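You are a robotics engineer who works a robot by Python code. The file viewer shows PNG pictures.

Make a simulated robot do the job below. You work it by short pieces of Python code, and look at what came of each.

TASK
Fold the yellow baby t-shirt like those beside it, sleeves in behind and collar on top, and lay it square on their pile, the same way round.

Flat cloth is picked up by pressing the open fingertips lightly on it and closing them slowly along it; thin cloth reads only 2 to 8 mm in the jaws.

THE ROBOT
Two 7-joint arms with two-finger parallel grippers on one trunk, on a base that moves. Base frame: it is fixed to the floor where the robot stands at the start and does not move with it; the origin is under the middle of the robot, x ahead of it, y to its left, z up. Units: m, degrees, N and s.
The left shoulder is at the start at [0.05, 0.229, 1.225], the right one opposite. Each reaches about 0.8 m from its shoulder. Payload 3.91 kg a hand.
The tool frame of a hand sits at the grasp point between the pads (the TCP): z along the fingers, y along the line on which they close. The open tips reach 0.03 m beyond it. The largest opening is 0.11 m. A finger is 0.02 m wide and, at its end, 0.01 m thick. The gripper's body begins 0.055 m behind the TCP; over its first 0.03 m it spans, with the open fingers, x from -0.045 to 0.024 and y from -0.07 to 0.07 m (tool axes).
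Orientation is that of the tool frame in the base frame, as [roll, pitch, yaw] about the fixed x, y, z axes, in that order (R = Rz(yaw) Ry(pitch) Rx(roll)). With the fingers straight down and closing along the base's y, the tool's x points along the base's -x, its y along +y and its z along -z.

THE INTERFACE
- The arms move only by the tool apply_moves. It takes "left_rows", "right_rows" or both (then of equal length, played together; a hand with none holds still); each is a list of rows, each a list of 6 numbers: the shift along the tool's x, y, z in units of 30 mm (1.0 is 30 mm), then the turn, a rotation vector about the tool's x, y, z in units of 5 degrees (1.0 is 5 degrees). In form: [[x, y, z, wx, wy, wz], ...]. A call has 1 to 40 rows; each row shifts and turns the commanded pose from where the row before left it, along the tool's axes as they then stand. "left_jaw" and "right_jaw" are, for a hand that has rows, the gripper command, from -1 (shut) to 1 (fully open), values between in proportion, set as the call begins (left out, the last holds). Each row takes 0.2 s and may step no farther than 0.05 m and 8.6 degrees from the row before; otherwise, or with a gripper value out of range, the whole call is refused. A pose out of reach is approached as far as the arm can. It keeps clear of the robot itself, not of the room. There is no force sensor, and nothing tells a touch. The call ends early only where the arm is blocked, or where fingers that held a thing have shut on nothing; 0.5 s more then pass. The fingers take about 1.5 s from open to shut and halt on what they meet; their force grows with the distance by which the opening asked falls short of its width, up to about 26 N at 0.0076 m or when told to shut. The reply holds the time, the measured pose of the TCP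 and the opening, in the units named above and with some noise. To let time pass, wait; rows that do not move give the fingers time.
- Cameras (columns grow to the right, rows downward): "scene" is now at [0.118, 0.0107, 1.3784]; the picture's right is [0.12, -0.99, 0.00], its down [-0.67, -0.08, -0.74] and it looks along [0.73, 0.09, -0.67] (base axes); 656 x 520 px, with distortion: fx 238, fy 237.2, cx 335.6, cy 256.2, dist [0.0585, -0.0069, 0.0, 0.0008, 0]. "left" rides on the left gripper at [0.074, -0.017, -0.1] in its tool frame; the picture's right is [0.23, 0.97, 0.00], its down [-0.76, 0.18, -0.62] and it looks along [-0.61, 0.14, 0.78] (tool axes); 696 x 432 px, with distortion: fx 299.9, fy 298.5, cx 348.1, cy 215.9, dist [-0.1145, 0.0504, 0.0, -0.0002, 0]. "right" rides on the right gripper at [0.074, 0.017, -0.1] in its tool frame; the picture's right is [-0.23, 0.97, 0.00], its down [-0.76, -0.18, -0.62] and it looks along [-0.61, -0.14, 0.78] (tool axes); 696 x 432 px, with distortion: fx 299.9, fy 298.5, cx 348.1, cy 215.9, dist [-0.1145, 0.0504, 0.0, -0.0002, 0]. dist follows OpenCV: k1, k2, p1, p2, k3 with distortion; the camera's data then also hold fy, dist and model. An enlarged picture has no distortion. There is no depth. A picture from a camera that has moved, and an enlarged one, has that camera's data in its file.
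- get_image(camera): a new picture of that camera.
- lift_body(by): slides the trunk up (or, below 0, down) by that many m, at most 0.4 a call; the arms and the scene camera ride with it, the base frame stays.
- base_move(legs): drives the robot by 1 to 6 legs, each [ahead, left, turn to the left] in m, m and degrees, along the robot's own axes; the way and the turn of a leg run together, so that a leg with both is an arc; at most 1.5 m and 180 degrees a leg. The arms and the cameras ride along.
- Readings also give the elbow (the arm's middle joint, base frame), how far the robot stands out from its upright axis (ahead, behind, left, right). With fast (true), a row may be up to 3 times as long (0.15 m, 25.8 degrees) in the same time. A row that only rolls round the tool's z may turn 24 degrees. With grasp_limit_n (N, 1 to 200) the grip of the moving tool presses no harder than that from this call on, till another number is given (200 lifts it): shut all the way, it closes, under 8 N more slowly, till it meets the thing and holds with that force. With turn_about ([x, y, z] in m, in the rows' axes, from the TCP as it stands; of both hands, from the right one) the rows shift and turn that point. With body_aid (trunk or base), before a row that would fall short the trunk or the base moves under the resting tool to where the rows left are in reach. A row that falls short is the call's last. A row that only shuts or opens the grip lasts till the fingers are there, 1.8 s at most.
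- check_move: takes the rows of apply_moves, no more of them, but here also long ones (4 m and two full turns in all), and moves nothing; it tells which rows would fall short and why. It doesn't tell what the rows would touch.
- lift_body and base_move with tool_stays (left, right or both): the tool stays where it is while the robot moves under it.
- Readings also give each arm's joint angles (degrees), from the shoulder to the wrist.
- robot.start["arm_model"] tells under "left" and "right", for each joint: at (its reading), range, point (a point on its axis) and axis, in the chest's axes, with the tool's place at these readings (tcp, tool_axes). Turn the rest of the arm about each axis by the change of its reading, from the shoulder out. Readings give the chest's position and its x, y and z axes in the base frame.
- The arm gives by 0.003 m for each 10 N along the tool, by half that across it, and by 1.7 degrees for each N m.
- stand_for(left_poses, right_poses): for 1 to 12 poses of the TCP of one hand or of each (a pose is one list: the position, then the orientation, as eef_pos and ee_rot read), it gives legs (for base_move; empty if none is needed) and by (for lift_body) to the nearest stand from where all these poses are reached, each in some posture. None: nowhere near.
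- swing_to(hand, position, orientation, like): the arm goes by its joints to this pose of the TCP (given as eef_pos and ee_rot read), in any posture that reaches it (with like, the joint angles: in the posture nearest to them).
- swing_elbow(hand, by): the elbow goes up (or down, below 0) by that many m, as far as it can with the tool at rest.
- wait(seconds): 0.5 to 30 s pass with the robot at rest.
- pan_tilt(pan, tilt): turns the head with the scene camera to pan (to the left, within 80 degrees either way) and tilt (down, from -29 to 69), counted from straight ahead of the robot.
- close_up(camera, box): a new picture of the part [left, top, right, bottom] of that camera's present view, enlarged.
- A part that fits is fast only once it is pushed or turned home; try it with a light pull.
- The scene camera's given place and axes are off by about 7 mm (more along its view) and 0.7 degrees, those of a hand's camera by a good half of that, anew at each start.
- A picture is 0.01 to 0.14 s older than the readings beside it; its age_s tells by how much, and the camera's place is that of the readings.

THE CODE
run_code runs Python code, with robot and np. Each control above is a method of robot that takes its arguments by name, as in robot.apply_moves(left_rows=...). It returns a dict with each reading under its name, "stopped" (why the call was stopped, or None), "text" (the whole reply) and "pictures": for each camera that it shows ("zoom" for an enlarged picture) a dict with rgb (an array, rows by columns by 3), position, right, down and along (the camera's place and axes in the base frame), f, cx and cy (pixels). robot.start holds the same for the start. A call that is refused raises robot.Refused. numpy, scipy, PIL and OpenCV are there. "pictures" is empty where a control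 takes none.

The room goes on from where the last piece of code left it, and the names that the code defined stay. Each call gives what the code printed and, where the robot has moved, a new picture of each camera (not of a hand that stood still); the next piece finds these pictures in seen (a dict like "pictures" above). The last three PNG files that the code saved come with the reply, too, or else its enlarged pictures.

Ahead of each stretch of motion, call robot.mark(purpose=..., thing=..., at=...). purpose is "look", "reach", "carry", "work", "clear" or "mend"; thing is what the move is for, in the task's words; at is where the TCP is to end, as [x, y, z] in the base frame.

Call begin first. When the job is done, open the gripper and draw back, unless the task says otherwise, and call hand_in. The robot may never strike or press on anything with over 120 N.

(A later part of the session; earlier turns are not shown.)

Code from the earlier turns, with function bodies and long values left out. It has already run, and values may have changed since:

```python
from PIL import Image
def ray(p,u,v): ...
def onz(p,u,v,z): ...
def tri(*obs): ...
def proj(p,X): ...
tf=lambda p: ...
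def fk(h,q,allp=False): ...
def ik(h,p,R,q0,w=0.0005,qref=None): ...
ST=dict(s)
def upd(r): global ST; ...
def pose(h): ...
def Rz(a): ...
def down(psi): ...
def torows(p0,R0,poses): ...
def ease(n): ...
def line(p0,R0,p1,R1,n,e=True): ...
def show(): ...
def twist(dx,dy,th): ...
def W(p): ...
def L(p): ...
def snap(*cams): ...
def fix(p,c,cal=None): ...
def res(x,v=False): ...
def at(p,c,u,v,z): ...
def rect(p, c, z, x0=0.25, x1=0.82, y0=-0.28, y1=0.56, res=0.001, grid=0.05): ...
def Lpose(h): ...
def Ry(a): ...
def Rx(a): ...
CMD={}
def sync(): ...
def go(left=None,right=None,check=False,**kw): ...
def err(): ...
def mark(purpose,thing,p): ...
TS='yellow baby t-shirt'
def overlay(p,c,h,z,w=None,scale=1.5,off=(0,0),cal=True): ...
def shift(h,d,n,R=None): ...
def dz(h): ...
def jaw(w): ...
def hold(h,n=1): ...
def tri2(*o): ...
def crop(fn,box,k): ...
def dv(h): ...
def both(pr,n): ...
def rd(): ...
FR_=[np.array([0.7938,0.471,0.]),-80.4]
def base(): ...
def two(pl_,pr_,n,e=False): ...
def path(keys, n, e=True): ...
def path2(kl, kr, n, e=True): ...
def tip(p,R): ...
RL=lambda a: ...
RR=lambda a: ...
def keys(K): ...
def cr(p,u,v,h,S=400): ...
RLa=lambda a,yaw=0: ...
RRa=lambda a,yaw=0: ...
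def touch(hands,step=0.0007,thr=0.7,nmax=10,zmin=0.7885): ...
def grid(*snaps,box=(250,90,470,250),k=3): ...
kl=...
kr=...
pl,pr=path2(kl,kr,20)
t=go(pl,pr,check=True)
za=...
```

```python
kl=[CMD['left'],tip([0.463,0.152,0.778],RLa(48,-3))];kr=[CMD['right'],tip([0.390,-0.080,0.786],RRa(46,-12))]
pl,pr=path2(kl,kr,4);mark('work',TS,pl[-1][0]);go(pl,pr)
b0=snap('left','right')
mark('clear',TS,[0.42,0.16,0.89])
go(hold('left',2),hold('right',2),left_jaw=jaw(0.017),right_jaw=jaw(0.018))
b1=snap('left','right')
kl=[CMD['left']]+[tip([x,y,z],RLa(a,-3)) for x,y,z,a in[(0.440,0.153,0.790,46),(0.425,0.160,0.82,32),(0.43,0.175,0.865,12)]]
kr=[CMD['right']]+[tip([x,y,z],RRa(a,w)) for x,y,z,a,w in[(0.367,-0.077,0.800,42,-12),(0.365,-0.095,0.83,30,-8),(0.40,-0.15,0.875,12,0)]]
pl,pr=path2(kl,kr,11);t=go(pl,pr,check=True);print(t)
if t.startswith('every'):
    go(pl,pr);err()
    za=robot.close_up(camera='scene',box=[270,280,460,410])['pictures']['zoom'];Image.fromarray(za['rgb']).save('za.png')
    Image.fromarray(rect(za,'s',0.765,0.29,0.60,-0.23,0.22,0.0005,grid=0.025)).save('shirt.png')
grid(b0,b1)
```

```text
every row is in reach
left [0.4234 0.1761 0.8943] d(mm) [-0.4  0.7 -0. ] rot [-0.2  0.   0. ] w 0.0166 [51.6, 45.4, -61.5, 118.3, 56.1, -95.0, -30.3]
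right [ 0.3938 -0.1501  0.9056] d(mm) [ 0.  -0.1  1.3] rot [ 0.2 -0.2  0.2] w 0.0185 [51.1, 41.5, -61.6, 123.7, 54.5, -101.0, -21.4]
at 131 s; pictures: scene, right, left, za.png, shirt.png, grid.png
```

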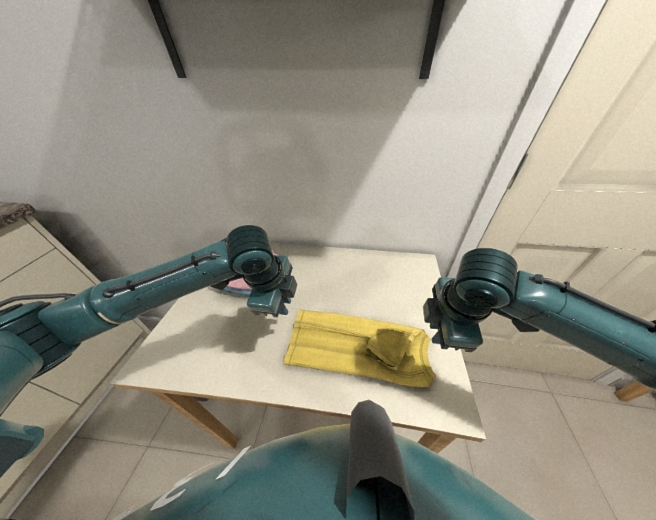

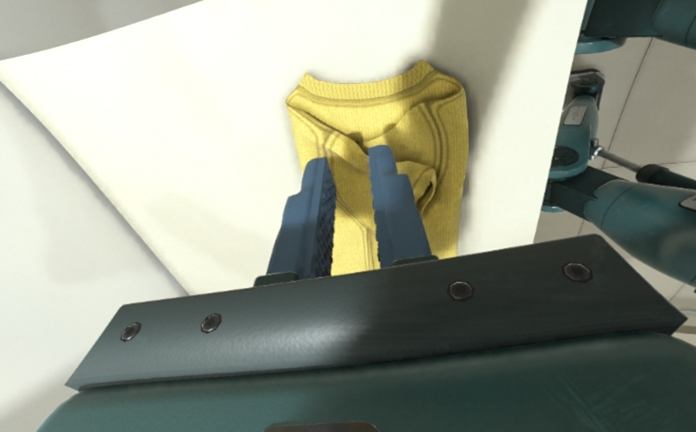

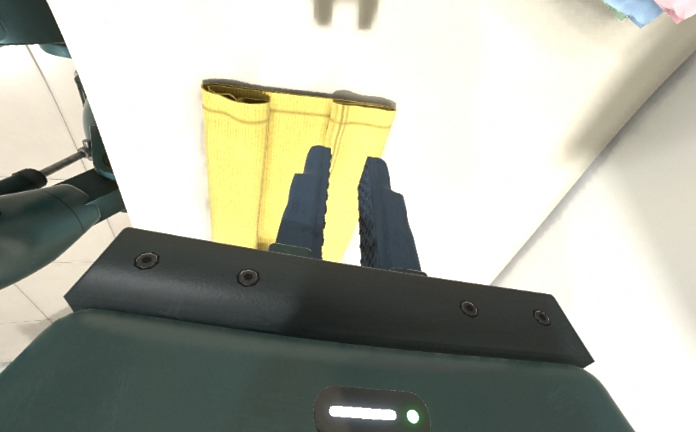

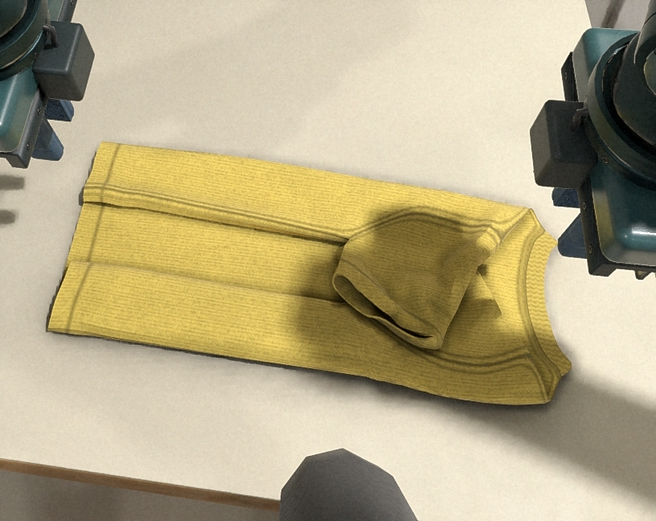

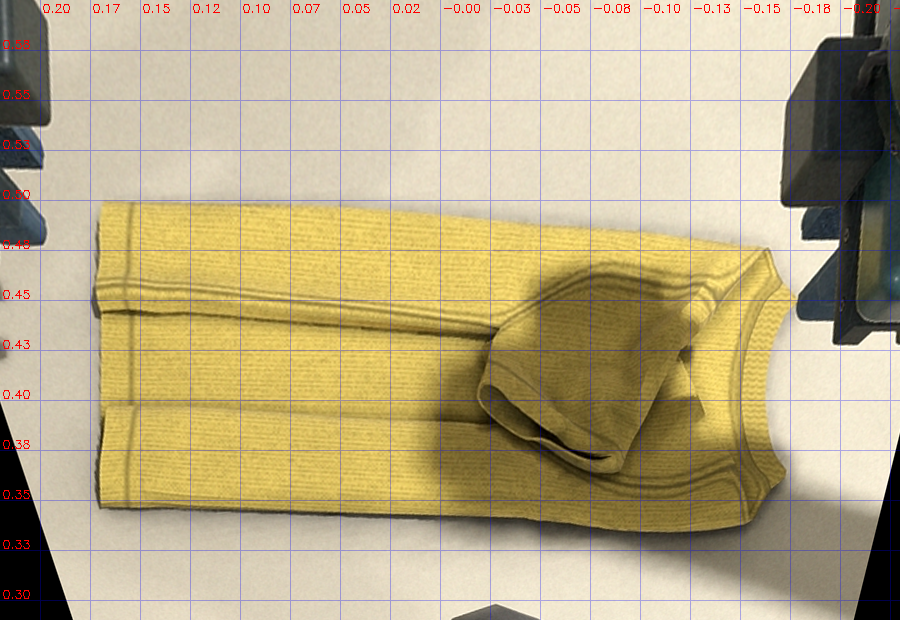

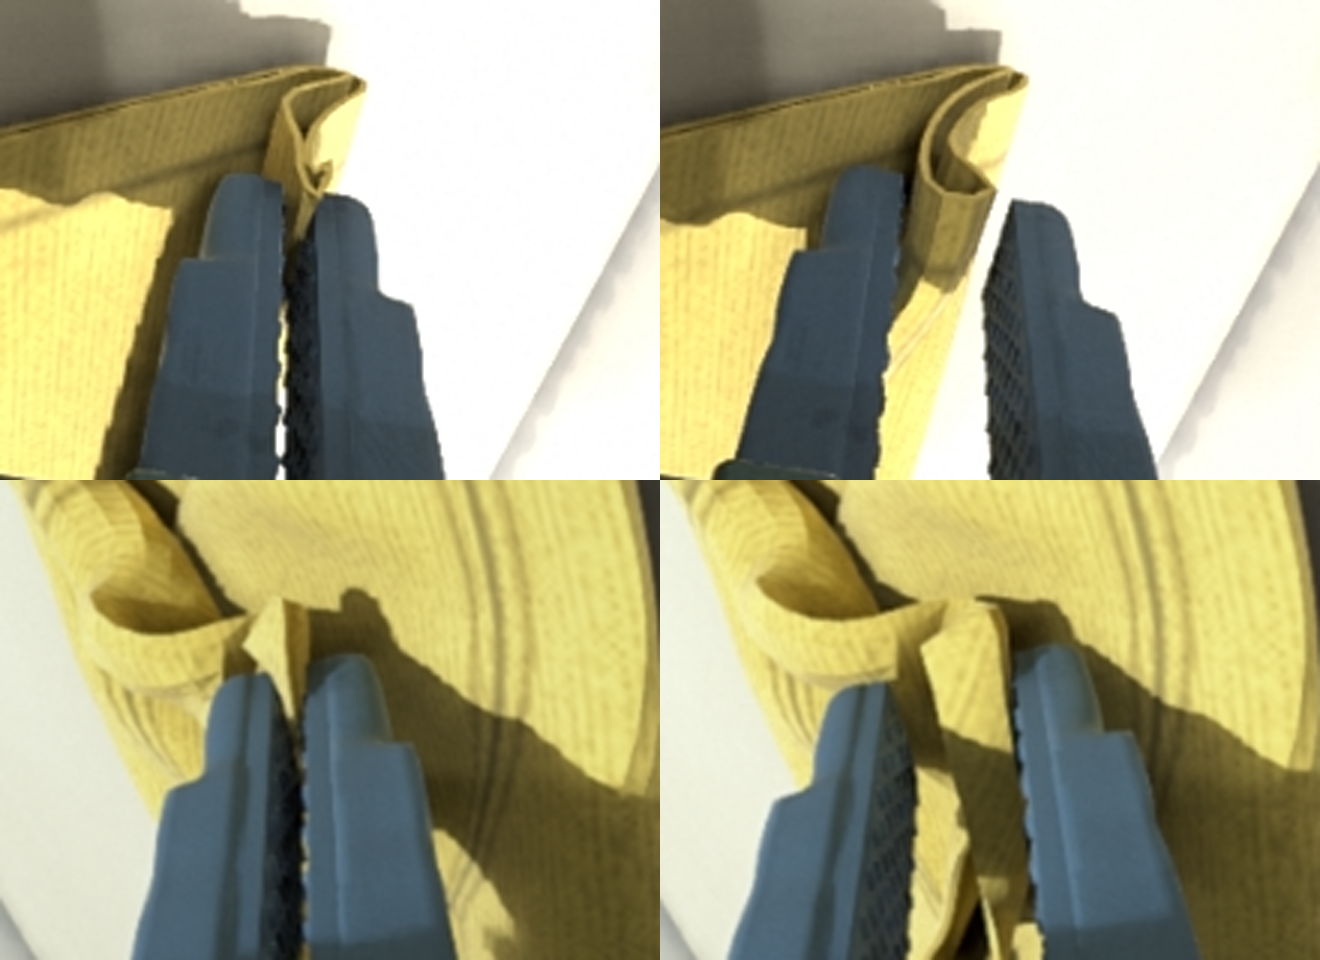

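```python
P0=dict(seen);zP=za
def Hn(t=0,lean=6,yaw=0): return Rz(yaw)@Rx(t)@Ry(-lean)@down(180)   # near hand, camera toward me; t>0: fingers point to +Y
def Hf(t=0,lean=4,yaw=0): return Rz(yaw)@Rx(t)@Ry(lean)@down(0)
print(Hn(30)[:,2],Hf(30)[:,2])
def xf(ps,dx,dy,dh,dzz):
    R=Rz(-dh);return [(R@(p-np.array([dx,dy,dzz])),R@Q) for p,Q in ps]
def opd(tend=30,ln=6,lf=4):
    K=[(0.153,0.765,-3),(0.13,0.81,0),(0.08,0.85,0.25*tend),(0.01,0.865,0.5*tend),(-0.06,0.85,0.75*tend),(-0.125,0.797,tend)]
    l=[tip([0.361+0.045*y,y,z],Hn(t,ln,-3)) for y,z,t in K];r_=[tip([0.471+0.045*y,y,z],Hf(t,lf,-3)) for y,z,t in K]
    l+=[tip([0.354,-0.14,0.77],Hn(3,ln,-3))];r_+=[tip([0.464,-0.14,0.77],Hf(3,lf,-3))]
    return l,r_
def trial(l,r_,dx,dy,dh,dzz):
    l=xf(l,dx,dy,dh,dzz);r_=xf(r_,dx,dy,dh,dzz)
    up=np.array([0,0,0.06])
    l=[(l[0][0]+up+[-0.02,0.12,0],l[0][1]),(l[0][0]+up,l[0][1])]+l;r_=[(r_[0][0]+up+[0.02,-0.1,0],r_[0][1]),(r_[0][0]+up,r_[0][1])]+r_
    try:return go(l,r_,check=True)
    except robot.Refused as e:return 'REF '+str(e)
for dx,dy,dh,dzz in[(0,0,0,-0.05),(0,0.06,0,-0.05),(0,0.12,0,-0.05),(0,0,15,-0.05),(0,-0.06,20,-0.05),(0.03,0.03,0,-0.05)]:
    print((dx,dy,dh,dzz),trial(*opd(25),dx,dy,dh,dzz),'\n')
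```

```text
[ 0.1045  0.4973 -0.8613] [-0.0698  0.4988 -0.8639]
(0, 0, 0, -0.05) right hand would fall short: row 2, 3 (row 2: joint 2 at its end (1 is at the shoulder); short by 0.006 m and 0.0 degrees; another posture of the arm reaches the last pose; with body_aid the robot looks for a place from which the rows are in reach) 

(0, 0.06, 0, -0.05) left hand would fall short: row 8, 9 (row 8: joint 2 at its end (1 is at the shoulder); short by 0.061 m and 4.0 degrees; no clear posture reaches the last pose from here; it does with the base 0.071 m ahead and -0.071 to the left; with body_aid the robot looks for a place from which the rows are in reach) 

(0, 0.12, 0, -0.05) left hand would fall short: row 7, 8, 9 (row 7: joint 2 at its end (1 is at the shoulder); short by 0.027 m and 2.0 degrees; no clear posture reaches the last pose from here; it does with the base 0.071 m ahead and -0.071 to the left; it does with the tool turned by [-23.0, 19.0, -3.0] degrees about the base axes; with body_aid the robot looks for a place from which the rows are in reach) 

(0, 0, 15, -0.05) left hand would fall short: row 8, 9 (row 8: joint 2 at its end (1 is at the shoulder); short by 0.084 m and 6.0 degrees; no clear posture reaches the last pose from here; it does with the base 0.0 m ahead and -0.1 to the left; it does with the tool turned by [-9.0, 12.0, -2.0] degrees about the base axes; with body_aid the robot looks for a place from which the rows are in reach) 

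(0, -0.06, 20, -0.05) left hand would fall short: row 8, 9 (row 8: joint 2 at its end (1 is at the shoulder); short by 0.05 m and 3.0 degrees; the last pose is in reach with the trunk moved by -0.3 m; with body_aid the robot looks for a place from which the rows are in reach) 

(0.03, 0.03, 0, -0.05) left hand would fall short: row 8, 9 (row 8: joint 2 at its end (1 is at the shoulder); short by 0.031 m and 2.0 degrees; the last pose is in reach with the trunk moved by -0.3 m; with body_aid the robot looks for a place from which the rows are in reach)
at 131 s; pictures: scene
```

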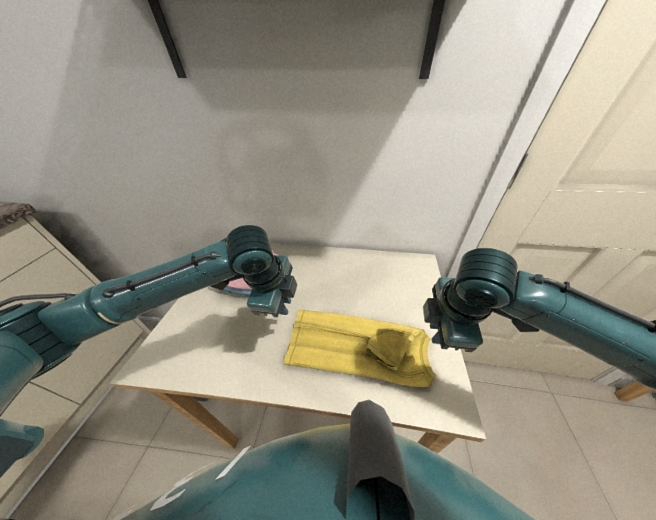

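```python
import re,time
def short(t): return 'OK' if t.startswith('every') else ' | '.join(re.findall(r'(left|right) hand would',t))+' '+str(re.findall(r'\((row \d+: .*?short by [\d.]+ m)',t))
t0=time.time()
for dx in(0,0.03):
  for dy in(0,0.015,0.03):
    for dzz in(-0.03,-0.08):
        print((dx,dy,dzz),short(trial(*opd(25),dx,dy,0,dzz)))
print(time.time()-t0)
```

```text
(0, 0, -0.03) left | right ['row 8: joint 2 at its end (1 is at the shoulder); short by 0.004 m', 'row 2: joint 2 at its end (1 is at the shoulder); short by 0.009 m']
(0, 0, -0.08) right ['row 2: joint 2 at its end (1 is at the shoulder); short by 0.003 m']
(0, 0.015, -0.03) left | right ['row 8: joint 2 at its end (1 is at the shoulder); short by 0.018 m', 'row 3: joint 2 at its end (1 is at the shoulder); short by 0.014 m']
(0, 0.015, -0.08) left ['row 8: joint 2 at its end (1 is at the shoulder); short by 0.016 m']
(0, 0.03, -0.03) left ['row 8: joint 2 at its end (1 is at the shoulder); short by 0.033 m']
(0, 0.03, -0.08) left ['row 8: joint 2 at its end (1 is at the shoulder); short by 0.031 m']
(0.03, 0, -0.03) left ["row 8: the arm would meet the robot's body; short by 0.003 m"]
(0.03, 0, -0.08) OK
(0.03, 0.015, -0.03) left ['row 8: joint 2 at its end (1 is at the shoulder); short by 0.018 m']
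(0.03, 0.015, -0.08) left ['row 8: joint 2, 6 at its end (1 is at the shoulder); short by 0.016 m']
(0.03, 0.03, -0.03) left ['row 8: joint 2 at its end (1 is at the shoulder); short by 0.031 m']
(0.03, 0.03, -0.08) left ['row 8: joint 2, 6 at its end (1 is at the shoulder); short by 0.031 m']
5.965930223464966
at 131 s; pictures: scene
```

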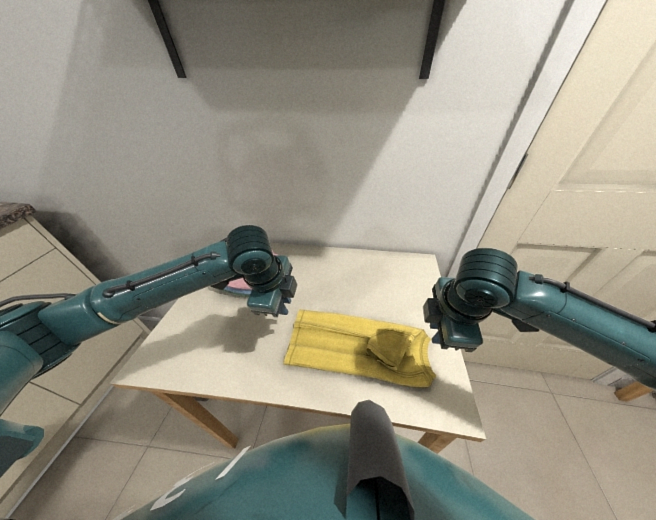

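```python
for gap in(0.03,0.07,0.09,0.10,0.11):
    l=[tip([0.36,0.15,0.85],Hn(0,3)),tip([0.42-gap/2,0.0,0.80],Hn(0,3))];r_=[tip([0.50,-0.15,0.85],Rz(-60)@Hf(0,3)),tip([0.42+gap/2,0.0,0.80],Hf(0,3))]
    print('row',gap,go(l,r_,check=True)[:330])
for gap in(0.07,0.09,0.10,0.11):
    l=[tip([0.5,gap/2,0.80],Rx(-3)@down(90))];r_=[tip([0.5,-gap/2,0.80],Rx(3)@down(270))]
    print('side',gap,go(l,r_,check=True)[:330])
```

```text
row 0.03 left hand would fall short: row 2 (row 2: the arm would meet the other arm; short by 0.013 m and 0.0 degrees; another posture of the arm reaches the last pose; with body_aid the robot looks for a place from which the rows are in reach)
right hand would fall short: row 2 (row 2: the arm would meet the other arm; short by 0.021 m 
row 0.07 every row is in reach
row 0.09 every row is in reach
row 0.1 every row is in reach
row 0.11 every row is in reach
side 0.07 every row is in reach
side 0.09 every row is in reach
side 0.1 every row is in reach
side 0.11 every row is in reach
at 131 s; pictures: scene
```

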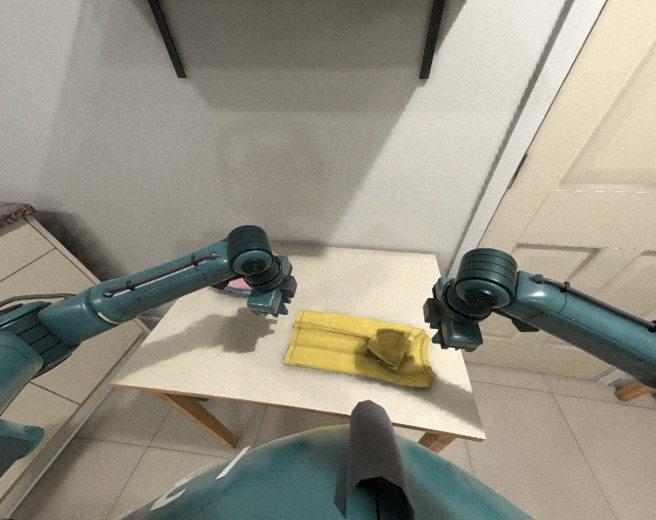

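```python
l,r_=opd(40)
l0=[tip([0.368,0.154,0.766],Hn(-5,3,-2))];r0=[tip([0.476,0.154,0.766],Hf(-5,2,-2))]
print('start',short(trial(l0+l[1:3],r0+r_[1:3],0,0.06,0,-0.04)))
print('end',short(trial(l[3:],r_[3:],0,-0.07,0,-0.04)))
mark('reach',TS,[0.368,0.154,0.80])
r=upd(robot.base_move(legs=[[0.0,0.07,0.0]]));print(r['stopped'])
r=upd(robot.lift_body(by=-0.04));sync();err()
def chest(): 
    a=ST['chest axes'][0];return L(ST['chest position']),round(np.degrees(np.arctan2(a[1],a[0]))-FR_[1],2)
print(chest())
kl=[CMD['left'],tip([0.385,0.18,0.83],Rz(-35)@Hn(-2,6,-2)),tip([0.368,0.154,0.792],Hn(-5,3,-2))]
kr=[CMD['right'],tip([0.475,0.06,0.84],Rz(-30)@Hf(-2,0,-2)),tip([0.476,0.154,0.792],Hf(-5,2,-2))]
pl,pr=path2(kl,kr,17);t=go(pl,pr,check=True);print(t)
if t.startswith('every'):
    go(pl,pr,left_jaw=jaw(0.042),right_jaw=jaw(0.042));err()
    N0=snap('left','right')
    Image.fromarray(np.vstack([overlay(N0['right'],'r','right',0.764,cal=False,scale=2)[50:550,200:1200],overlay(N0['left'],'l','left',0.764,cal=False,scale=2)[50:550,200:1200]])).save('ov.png')
```

```text
start OK
end OK
None
left [0.4238 0.2468 0.8545] d(mm) [0. 0. 0.] rot [0. 0. 0.] w 0.0166 [51.5, 45.4, -61.5, 118.3, 55.9, -95.0, -30.3]
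right [ 0.3943 -0.0792  0.8652] d(mm) [0. 0. 0.] rot [0. 0. 0.] w 0.0185 [51.0, 41.5, -61.8, 123.7, 54.2, -100.9, -21.3]
(array([0.0005, 0.0718, 1.1266]), np.float64(-0.29))
every row is in reach
left [0.3662 0.1562 0.8217] d(mm) [-0.3 -0.4 -0.1] rot [ 0.1 -0.1 -0.1] w 0.0416 [41.9, 29.8, -59.2, 117.7, 52.6, -103.0, 68.3]
right [0.4767 0.1571 0.8224] d(mm) [-0.5  0.5  0.5] rot [ 0.2 -0.  -0.1] w 0.0424 [69.3, -9.6, -79.7, 56.0, 65.4, -94.7, -114.3]
at 137 s; pictures: scene, right, left, ov.png
```

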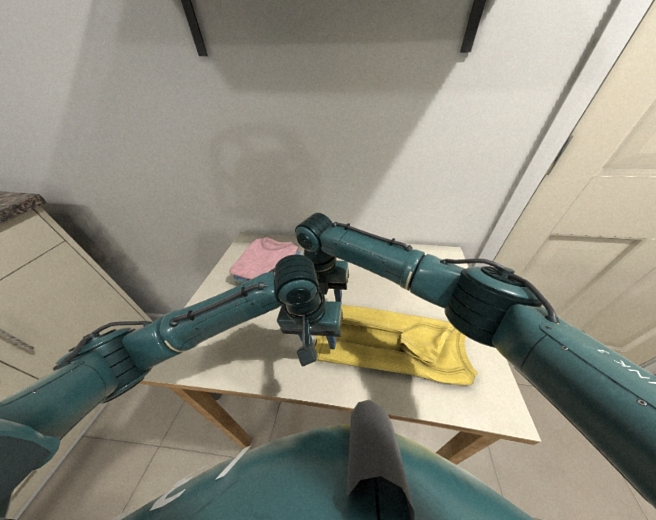

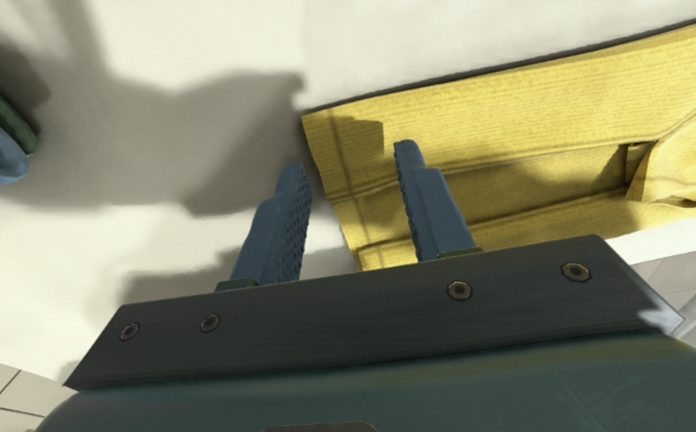

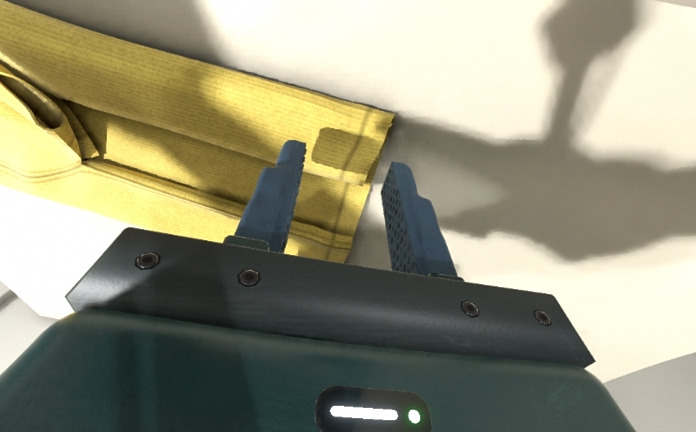

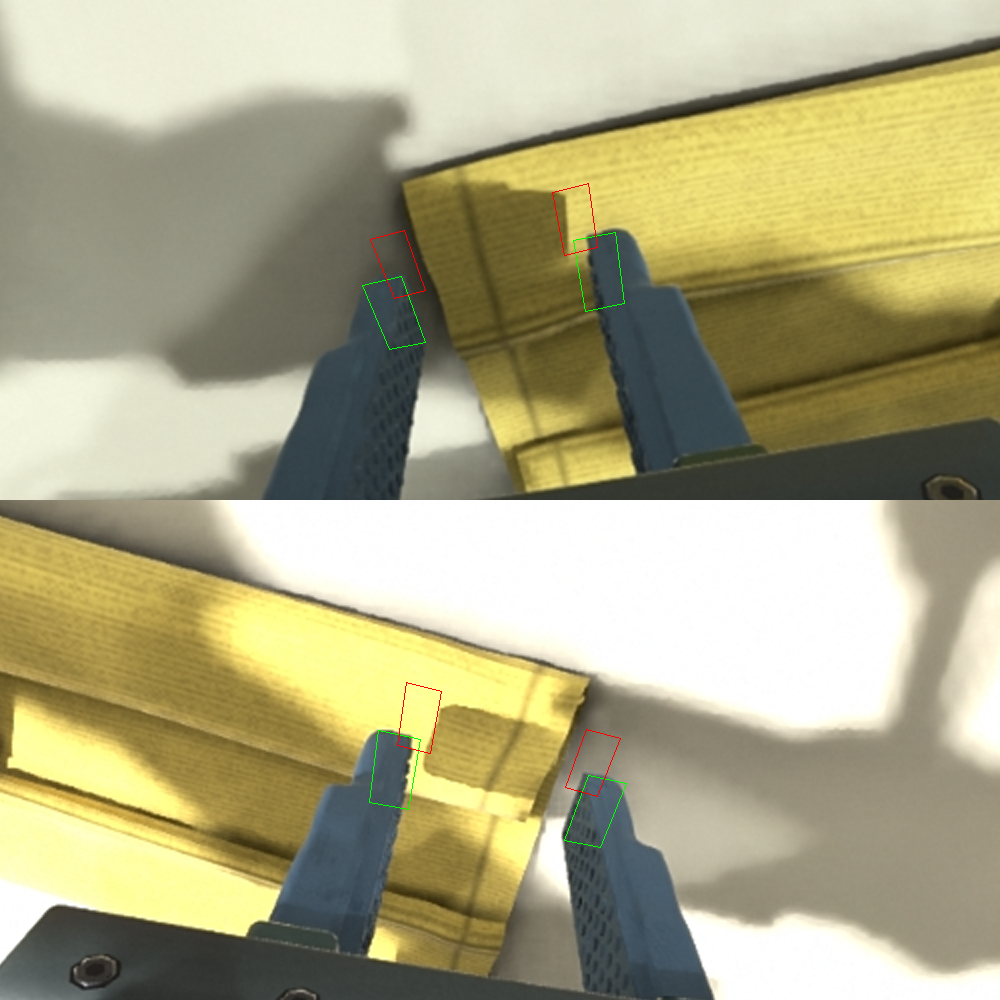

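```python
def touch(hands,step=0.0008,thr=0.9,nmax=12,zmin=0.788):
    hist={h:[dz(h)] for h in hands};act={h:True for h in hands}
    for i in range(nmax):
        a={h:(shift(h,[0,0,-step],1) if act.get(h) else None) for h in('left','right')}
        go(a['left'],a['right'])
        print([(h,round(float(CMD[h][0][2]),4),round(float(dz(h)),1)) for h in hands])
        for h in hands:
            if dz(h)-np.median(hist[h])>thr or CMD[h][0][2]<zmin:act[h]=False
            if act[h]:hist[h].append(dz(h))
        if not any(act.values()):break
go(shift('left',[0,0,-0.024],5),shift('right',[0,0.001,-0.024],5));err()
touch(['left','right'])
c0=snap('left','right');grid(c0)
```

```text
left [0.3668 0.156  0.7977] d(mm) [ 0.2 -0.6 -0.1] rot [ 0.  -0.  -0.2] w 0.0416 [39.9, 30.1, -60.8, 115.6, 50.0, -99.6, 66.7]
right [0.4771 0.1577 0.7976] d(mm) [-0.   0.2 -0.3] rot [ 0.3 -0.  -0.1] w 0.0424 [67.2, -10.4, -80.8, 53.3, 64.0, -92.0, -115.4]
[('left', 0.797, -0.3), ('right', 0.7971, -0.3)]
[('left', 0.7962, 0.4), ('right', 0.7963, 0.5)]
[('left', 0.7954, 0.5), ('right', 0.7955, 0.5)]
[('left', 0.7946, 0.2), ('right', 0.7947, 0.2)]
[('left', 0.7938, 0.2), ('right', 0.7939, 0.7)]
[('left', 0.793, 0.5), ('right', 0.7931, 1.4)]
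[('left', 0.7922, 0.7), ('right', 0.7931, 1.4)]
[('left', 0.7914, 0.8), ('right', 0.7931, 1.4)]
[('left', 0.7906, 0.5), ('right', 0.7931, 1.4)]
[('left', 0.7898, 1.2), ('right', 0.7931, 1.4)]
[('left', 0.789, 0.7), ('right', 0.7931, 1.4)]
[('left', 0.7882, 1.5), ('right', 0.7931, 1.4)]
at 145 s; pictures: scene, right, left, grid.png
```

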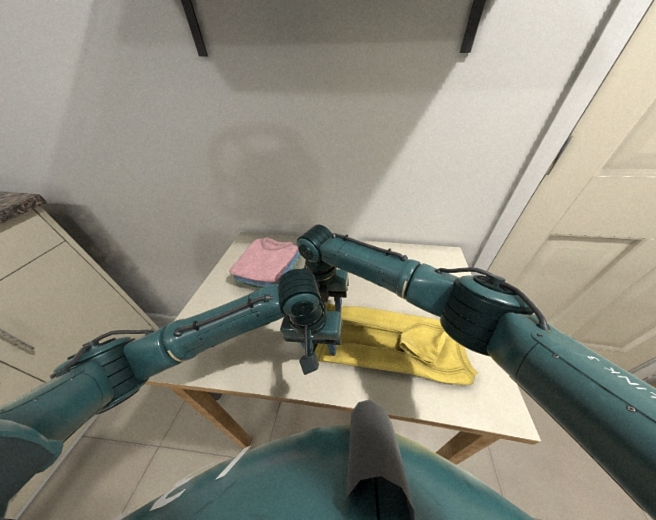

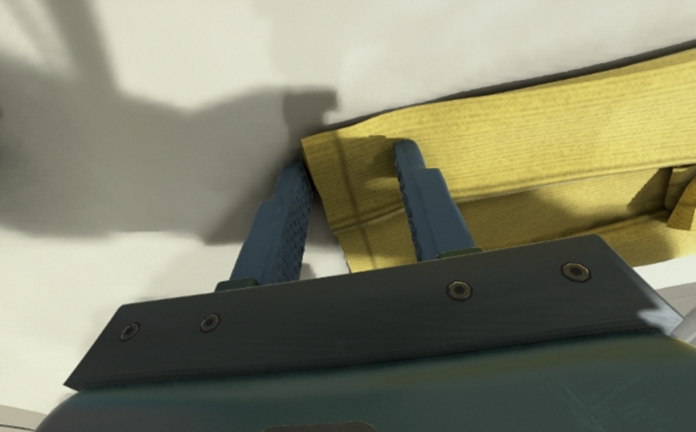

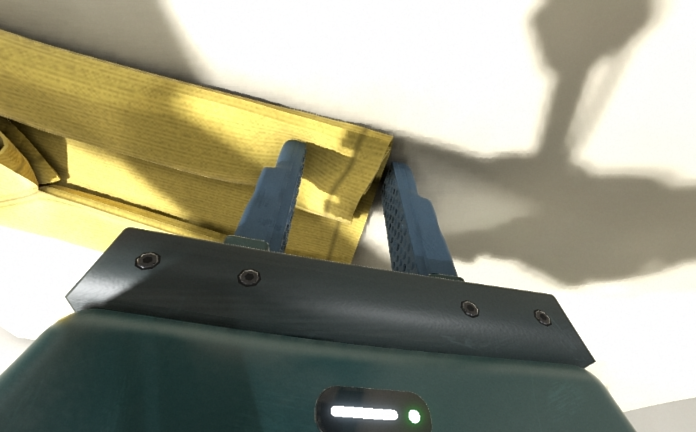

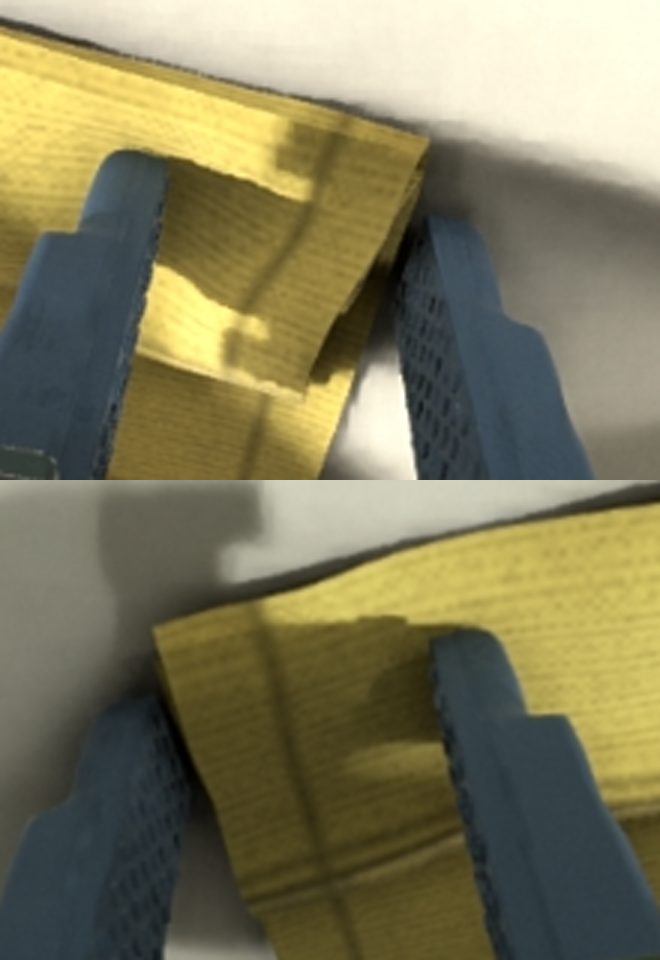

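```python
mark('work',TS,[0.367,0.156,0.792])
cs=[]
for w in(0.032,0.022):
    go(shift('left',[0,0,0.0005],1),shift('right',[0,0,0.0005],1),left_jaw=jaw(w),right_jaw=jaw(w));print(dv('left'),dv('right'),ST['left_gripper_width'],ST['right_gripper_width'])
    cs.append(snap('left','right'))
grid(*cs)
```

```text
[ 0.3 -0.1  0.5] [-0.6  1.2  1.1] 0.0319 0.0317
[ 0.5 -1.3 -0.2] [-0.4 -0.4  0.8] 0.0223 0.0221
at 147 s; pictures: scene, right, left, grid.png
```

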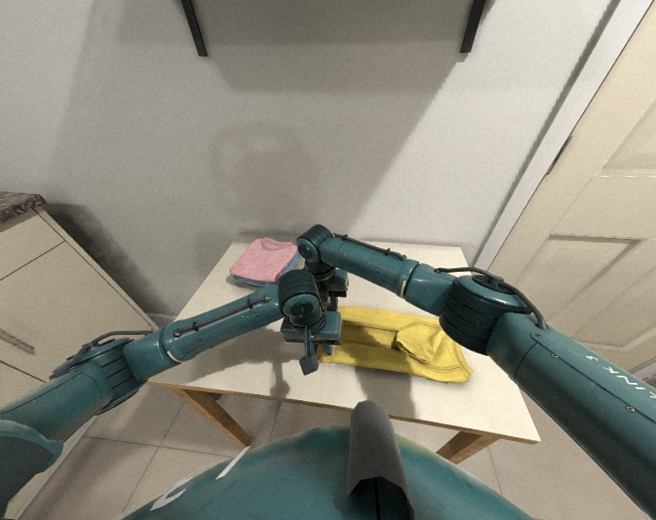

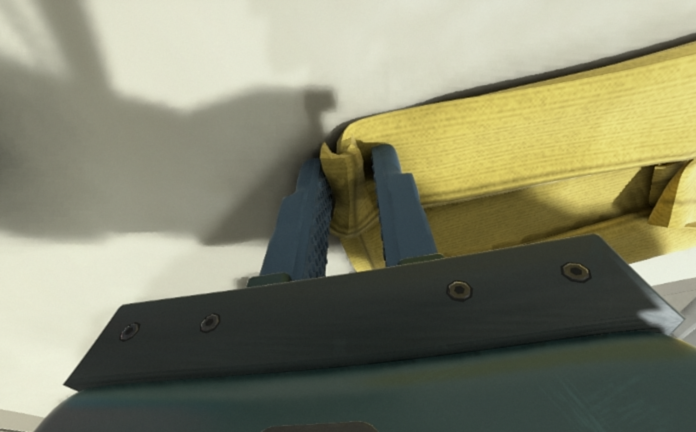

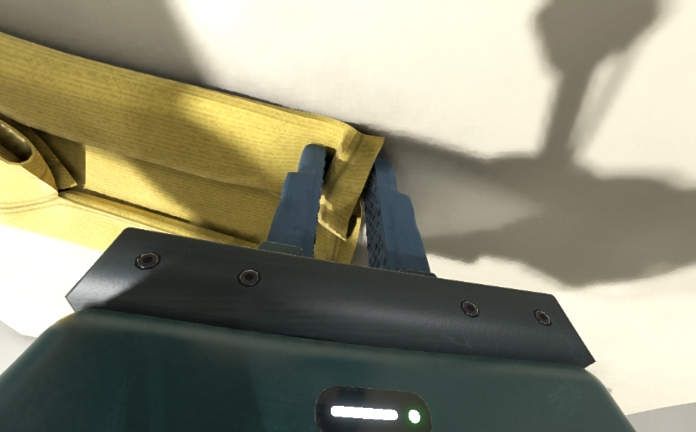

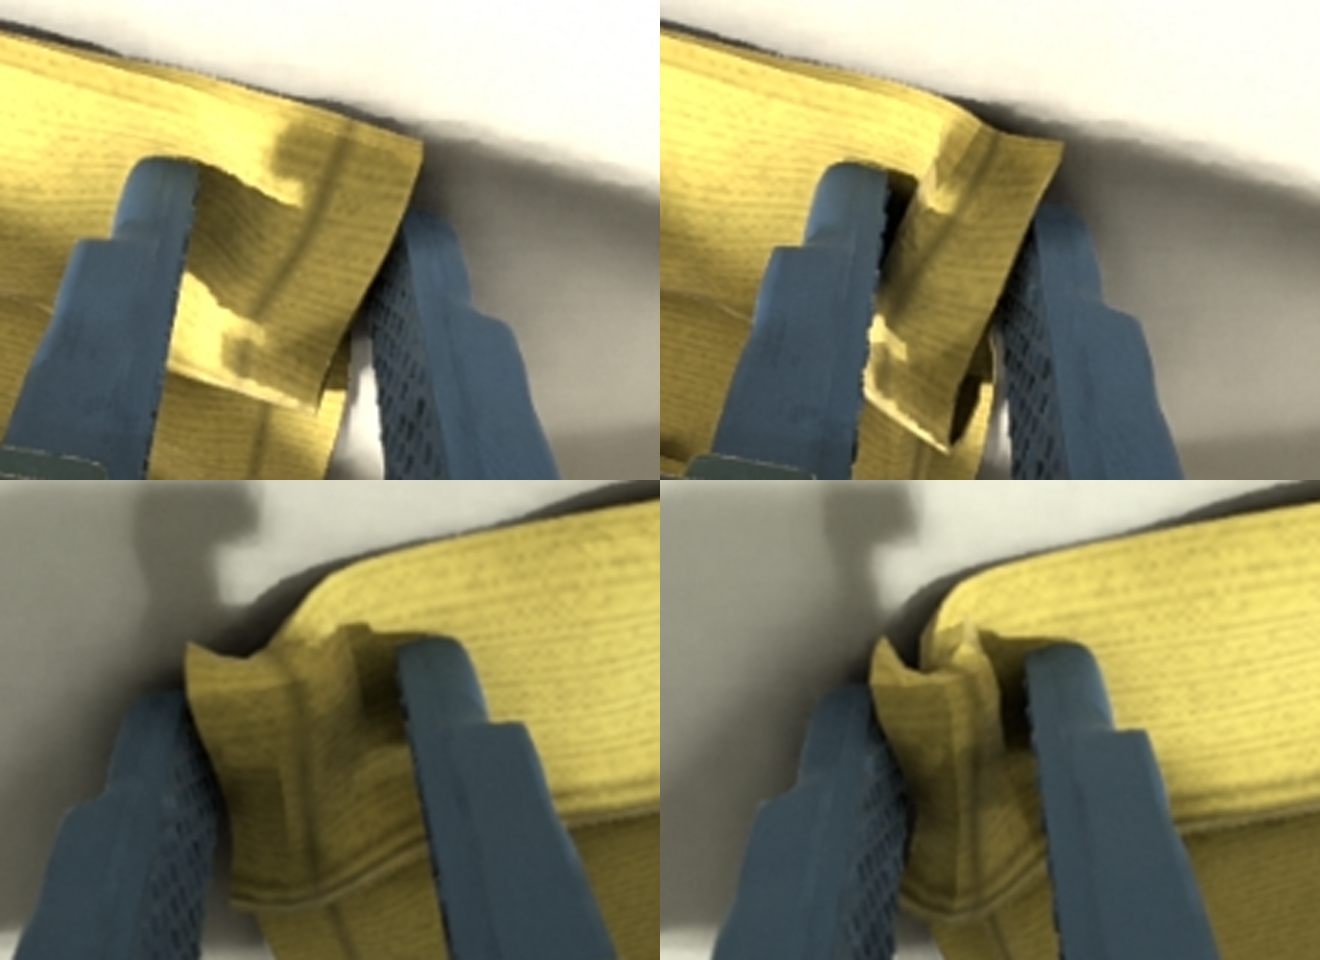

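```python
go(shift('left',[0,0,0.0003],1),shift('right',[0,0,0.0005],1),left_jaw=jaw(0.014),right_jaw=jaw(0.014))
go(shift('left',[0,0,0.001],1)*2,shift('right',[0,0,0.001],1)*2,left_jaw=-1,right_jaw=-1);err()
c1=snap('left','right')
kl=[CMD['left'],tip([0.368,0.149,0.790],Hn(-2,3,-2))];kr=[CMD['right'],tip([0.476,0.150,0.793],Hf(-2,2,-2))]
pl,pr=path2(kl,kr,4);go(pl,pr);err()
c2=snap('left','right');grid(c1,c2)
za=robot.close_up(camera='scene',box=[290,270,500,410])['pictures']['zoom']
Image.fromarray(rect(za,'s',0.765,0.29,0.60,-0.23,0.22,0.0005,grid=0.025)).save('shirt.png')
```

```text
left [0.3664 0.156  0.7909] d(mm) [-0.1 -0.7  0.4] rot [-0.1 -0.2 -0.2] w 0.0069 [39.2, 30.3, -61.2, 115.1, 49.1, -98.5, 66.3]
right [0.4764 0.1583 0.796 ] d(mm) [-0.8  0.7  0.4] rot [ 0.2  0.1 -0. ] w 0.0063 [67.1, -10.7, -80.8, 52.8, 63.9, -91.9, -115.8]
left [0.3669 0.1502 0.8184] d(mm) [ 0.4  0.1 -1.5] rot [0.1 0.2 0. ] w 0.0067 [44.8, 28.0, -63.1, 115.9, 52.5, -104.3, 70.5]
right [0.4772 0.1512 0.8228] d(mm) [ 0.1  0.2 -0.2] rot [ 0.1 -0.  -0. ] w 0.0061 [68.3, -6.6, -78.2, 60.0, 65.3, -93.6, -114.1]
at 149 s; pictures: scene, right, left, grid.png, shirt.png
```

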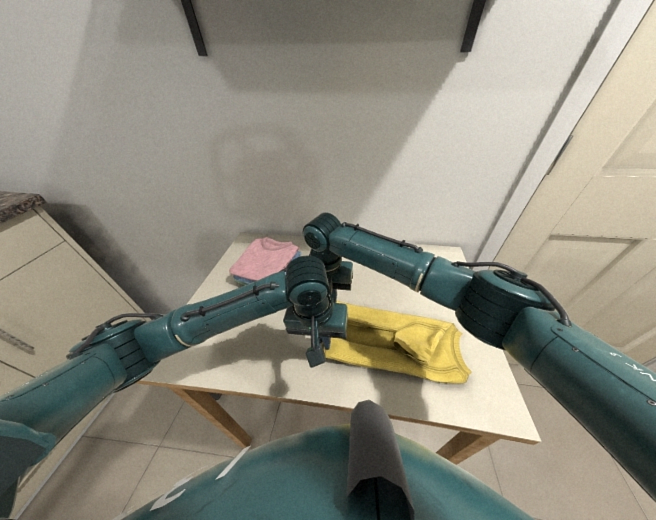

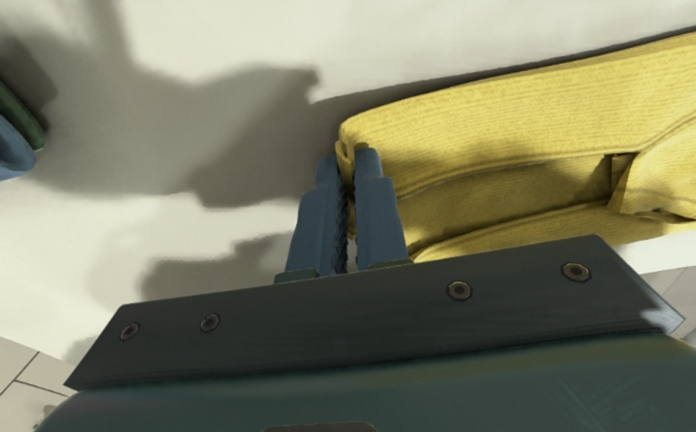

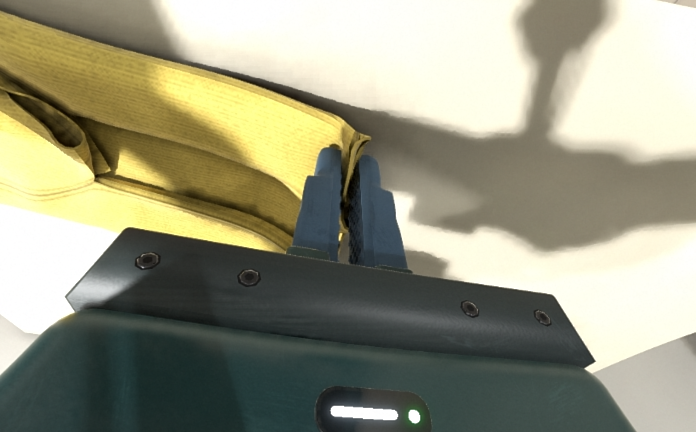

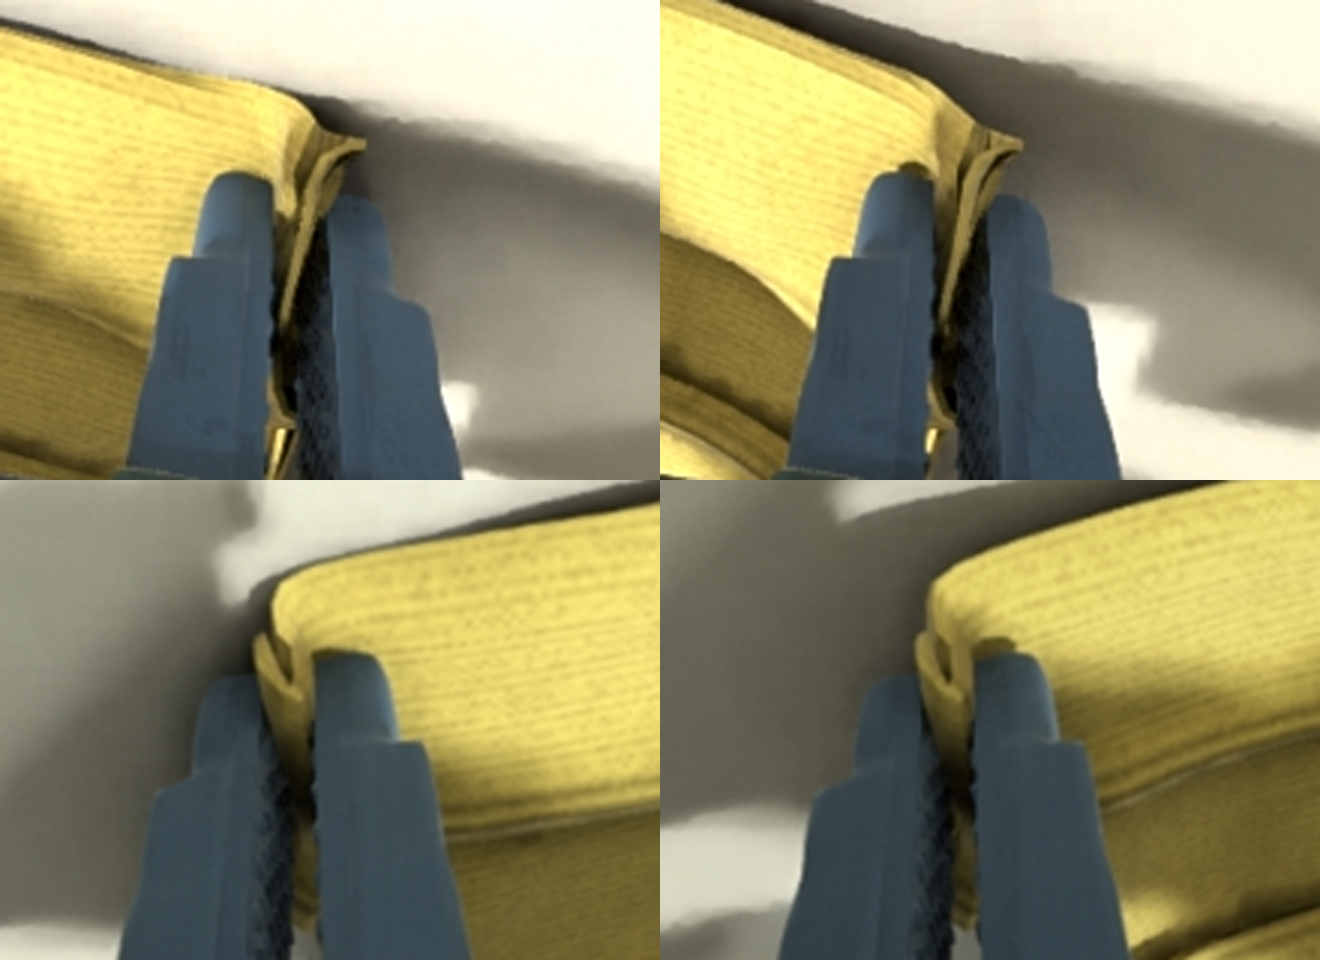

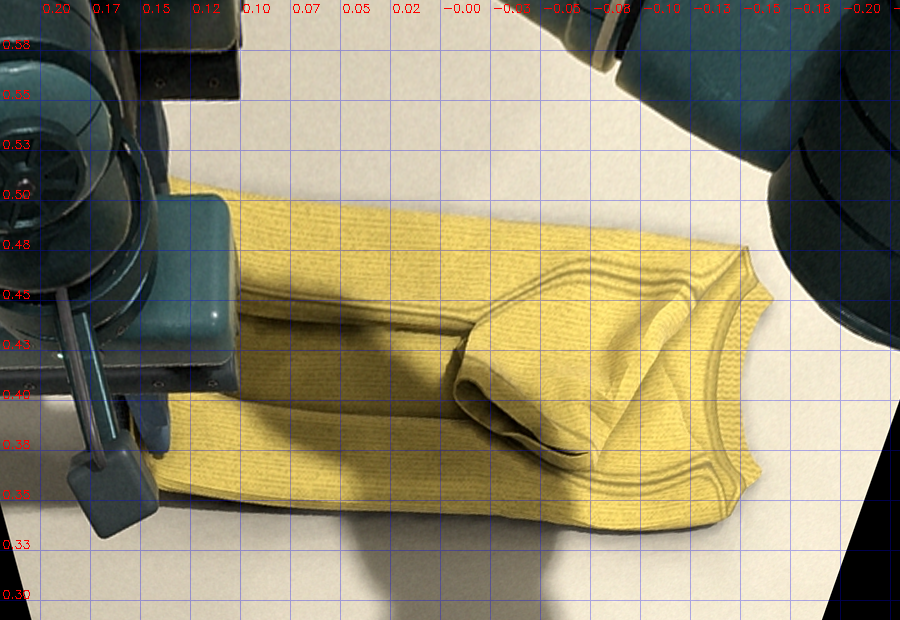

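```python
mark('work',TS,[0.355,-0.13,0.82])
kl=[CMD['left'],tip([0.367,0.125,0.83],Hn(3,3,-2)),tip([0.365,0.078,0.858],Hn(12,3,-2))]
kr=[CMD['right'],tip([0.475,0.124,0.833],Hf(3,2,-2)),tip([0.473,0.075,0.861],Hf(12,2,-2))]
pl,pr=path2(kl,kr,9);go(pl,pr)
r=upd(robot.base_move(legs=[[-0.005,-0.125,0.0]]));print(r['stopped']);sync();err();print(chest())
kl=[CMD['left'],tip([0.356,-0.088,0.835],Hn(28,3,-3)),tip([0.3545,-0.113,0.795],Hn(40,3,-3))]
kr=[CMD['right'],tip([0.464,-0.094,0.838],Hf(28,2,-3)),tip([0.4625,-0.120,0.798],Hf(40,2,-3))]
pl,pr=path2(kl,kr,10);t=go(pl,pr,check=True);print(t)
if t.startswith('every') and not r['stopped']:
    go(pl,pr);err()
    za=robot.close_up(camera='scene',box=[280,270,480,410])['pictures']['zoom'];Image.fromarray(za['rgb']).save('za.png')
```

```text
None
left [ 0.3589 -0.0513  0.8864] d(mm) [0. 0. 0.] rot [0. 0. 0.] w 0.0065 [76.6, 9.9, -86.5, 104.1, 74.9, -106.2, 90.5]
right [ 0.4679 -0.0535  0.8901] d(mm) [0. 0. 0.] rot [0. 0. 0.] w 0.0048 [67.9, 16.0, -68.6, 86.7, 74.2, -92.7, -113.4]
(array([-0.0046, -0.0516,  1.1246]), np.float64(-0.21))
every row is in reach
left [ 0.352  -0.1326  0.8179] d(mm) [ 0.1 -0.4 -0. ] rot [ 0.  -0.2 -0.3] w 0.0063 [74.4, -23.5, -106.3, 62.3, 75.3, -114.5, 84.3]
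right [ 0.462  -0.1394  0.8216] d(mm) [-0.5 -0.1  0.6] rot [-0.  -0.1 -0.3] w 0.0048 [45.4, 37.5, -55.8, 93.8, 86.2, -67.5, -138.3]
at 157 s; pictures: scene, right, left, za.png
```

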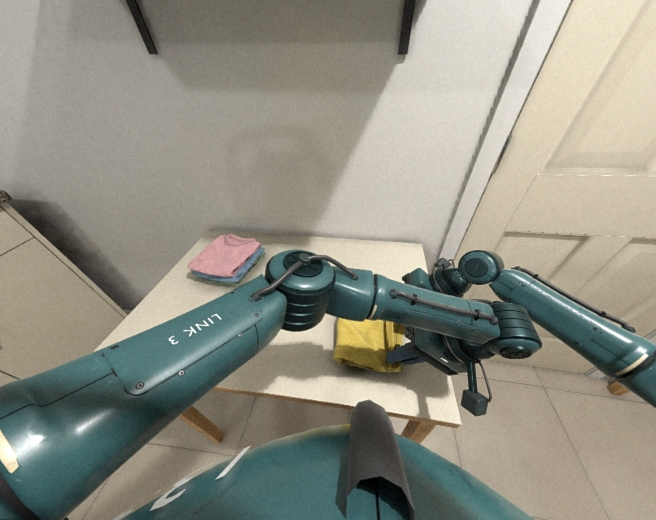

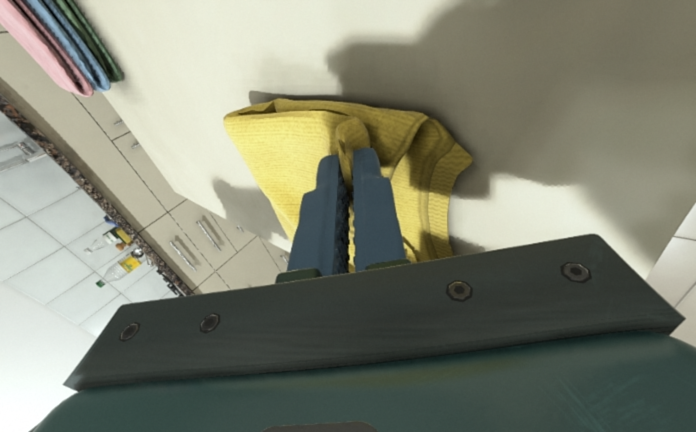

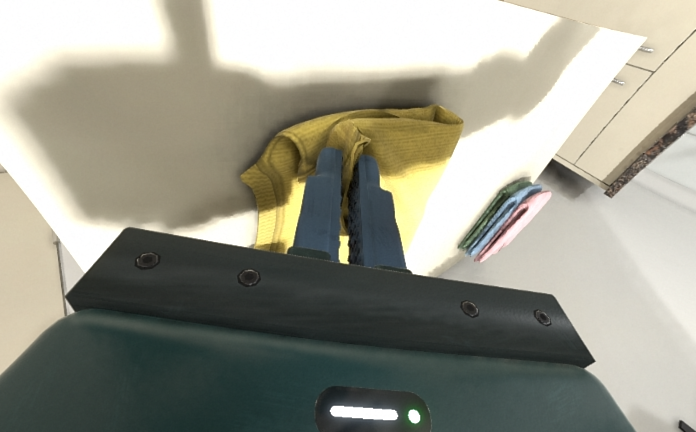

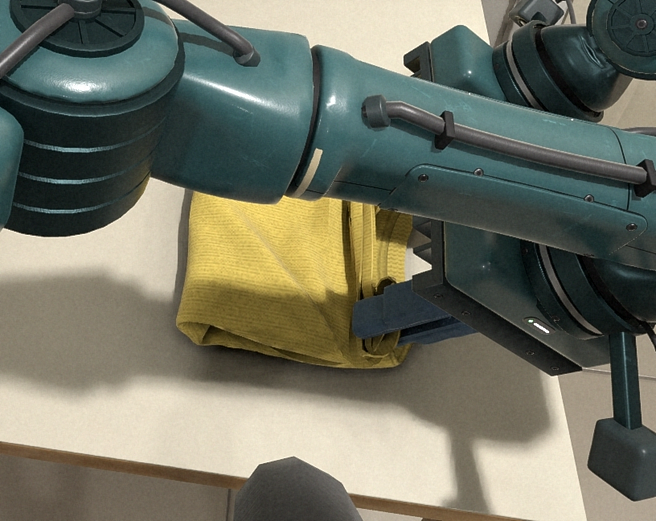

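```python
Q=dict(seen)
print('L collar tip',L(onz(fix(Q['left'],'l'),240,177,0.761)),'R collar tip',L(onz(fix(Q['right'],'r'),473,160,0.761)))
zl=robot.close_up(camera='left',box=[225,80,475,235])['pictures']['zoom']
zr=robot.close_up(camera='right',box=[215,70,485,238])['pictures']['zoom']
Image.fromarray(zl['rgb']).save('zl.png');Image.fromarray(zr['rgb']).save('zr.png')
Image.fromarray(rect(za,'s',0.775,0.30,0.50,-0.21,0.08,0.0004,grid=0.025)).save('shirt.png')
```

```text
L collar tip [ 0.3771 -0.1566  0.761 ] R collar tip [ 0.4567 -0.1634  0.761 ]
at 157 s; pictures: zl.png, zr.png, shirt.png
```

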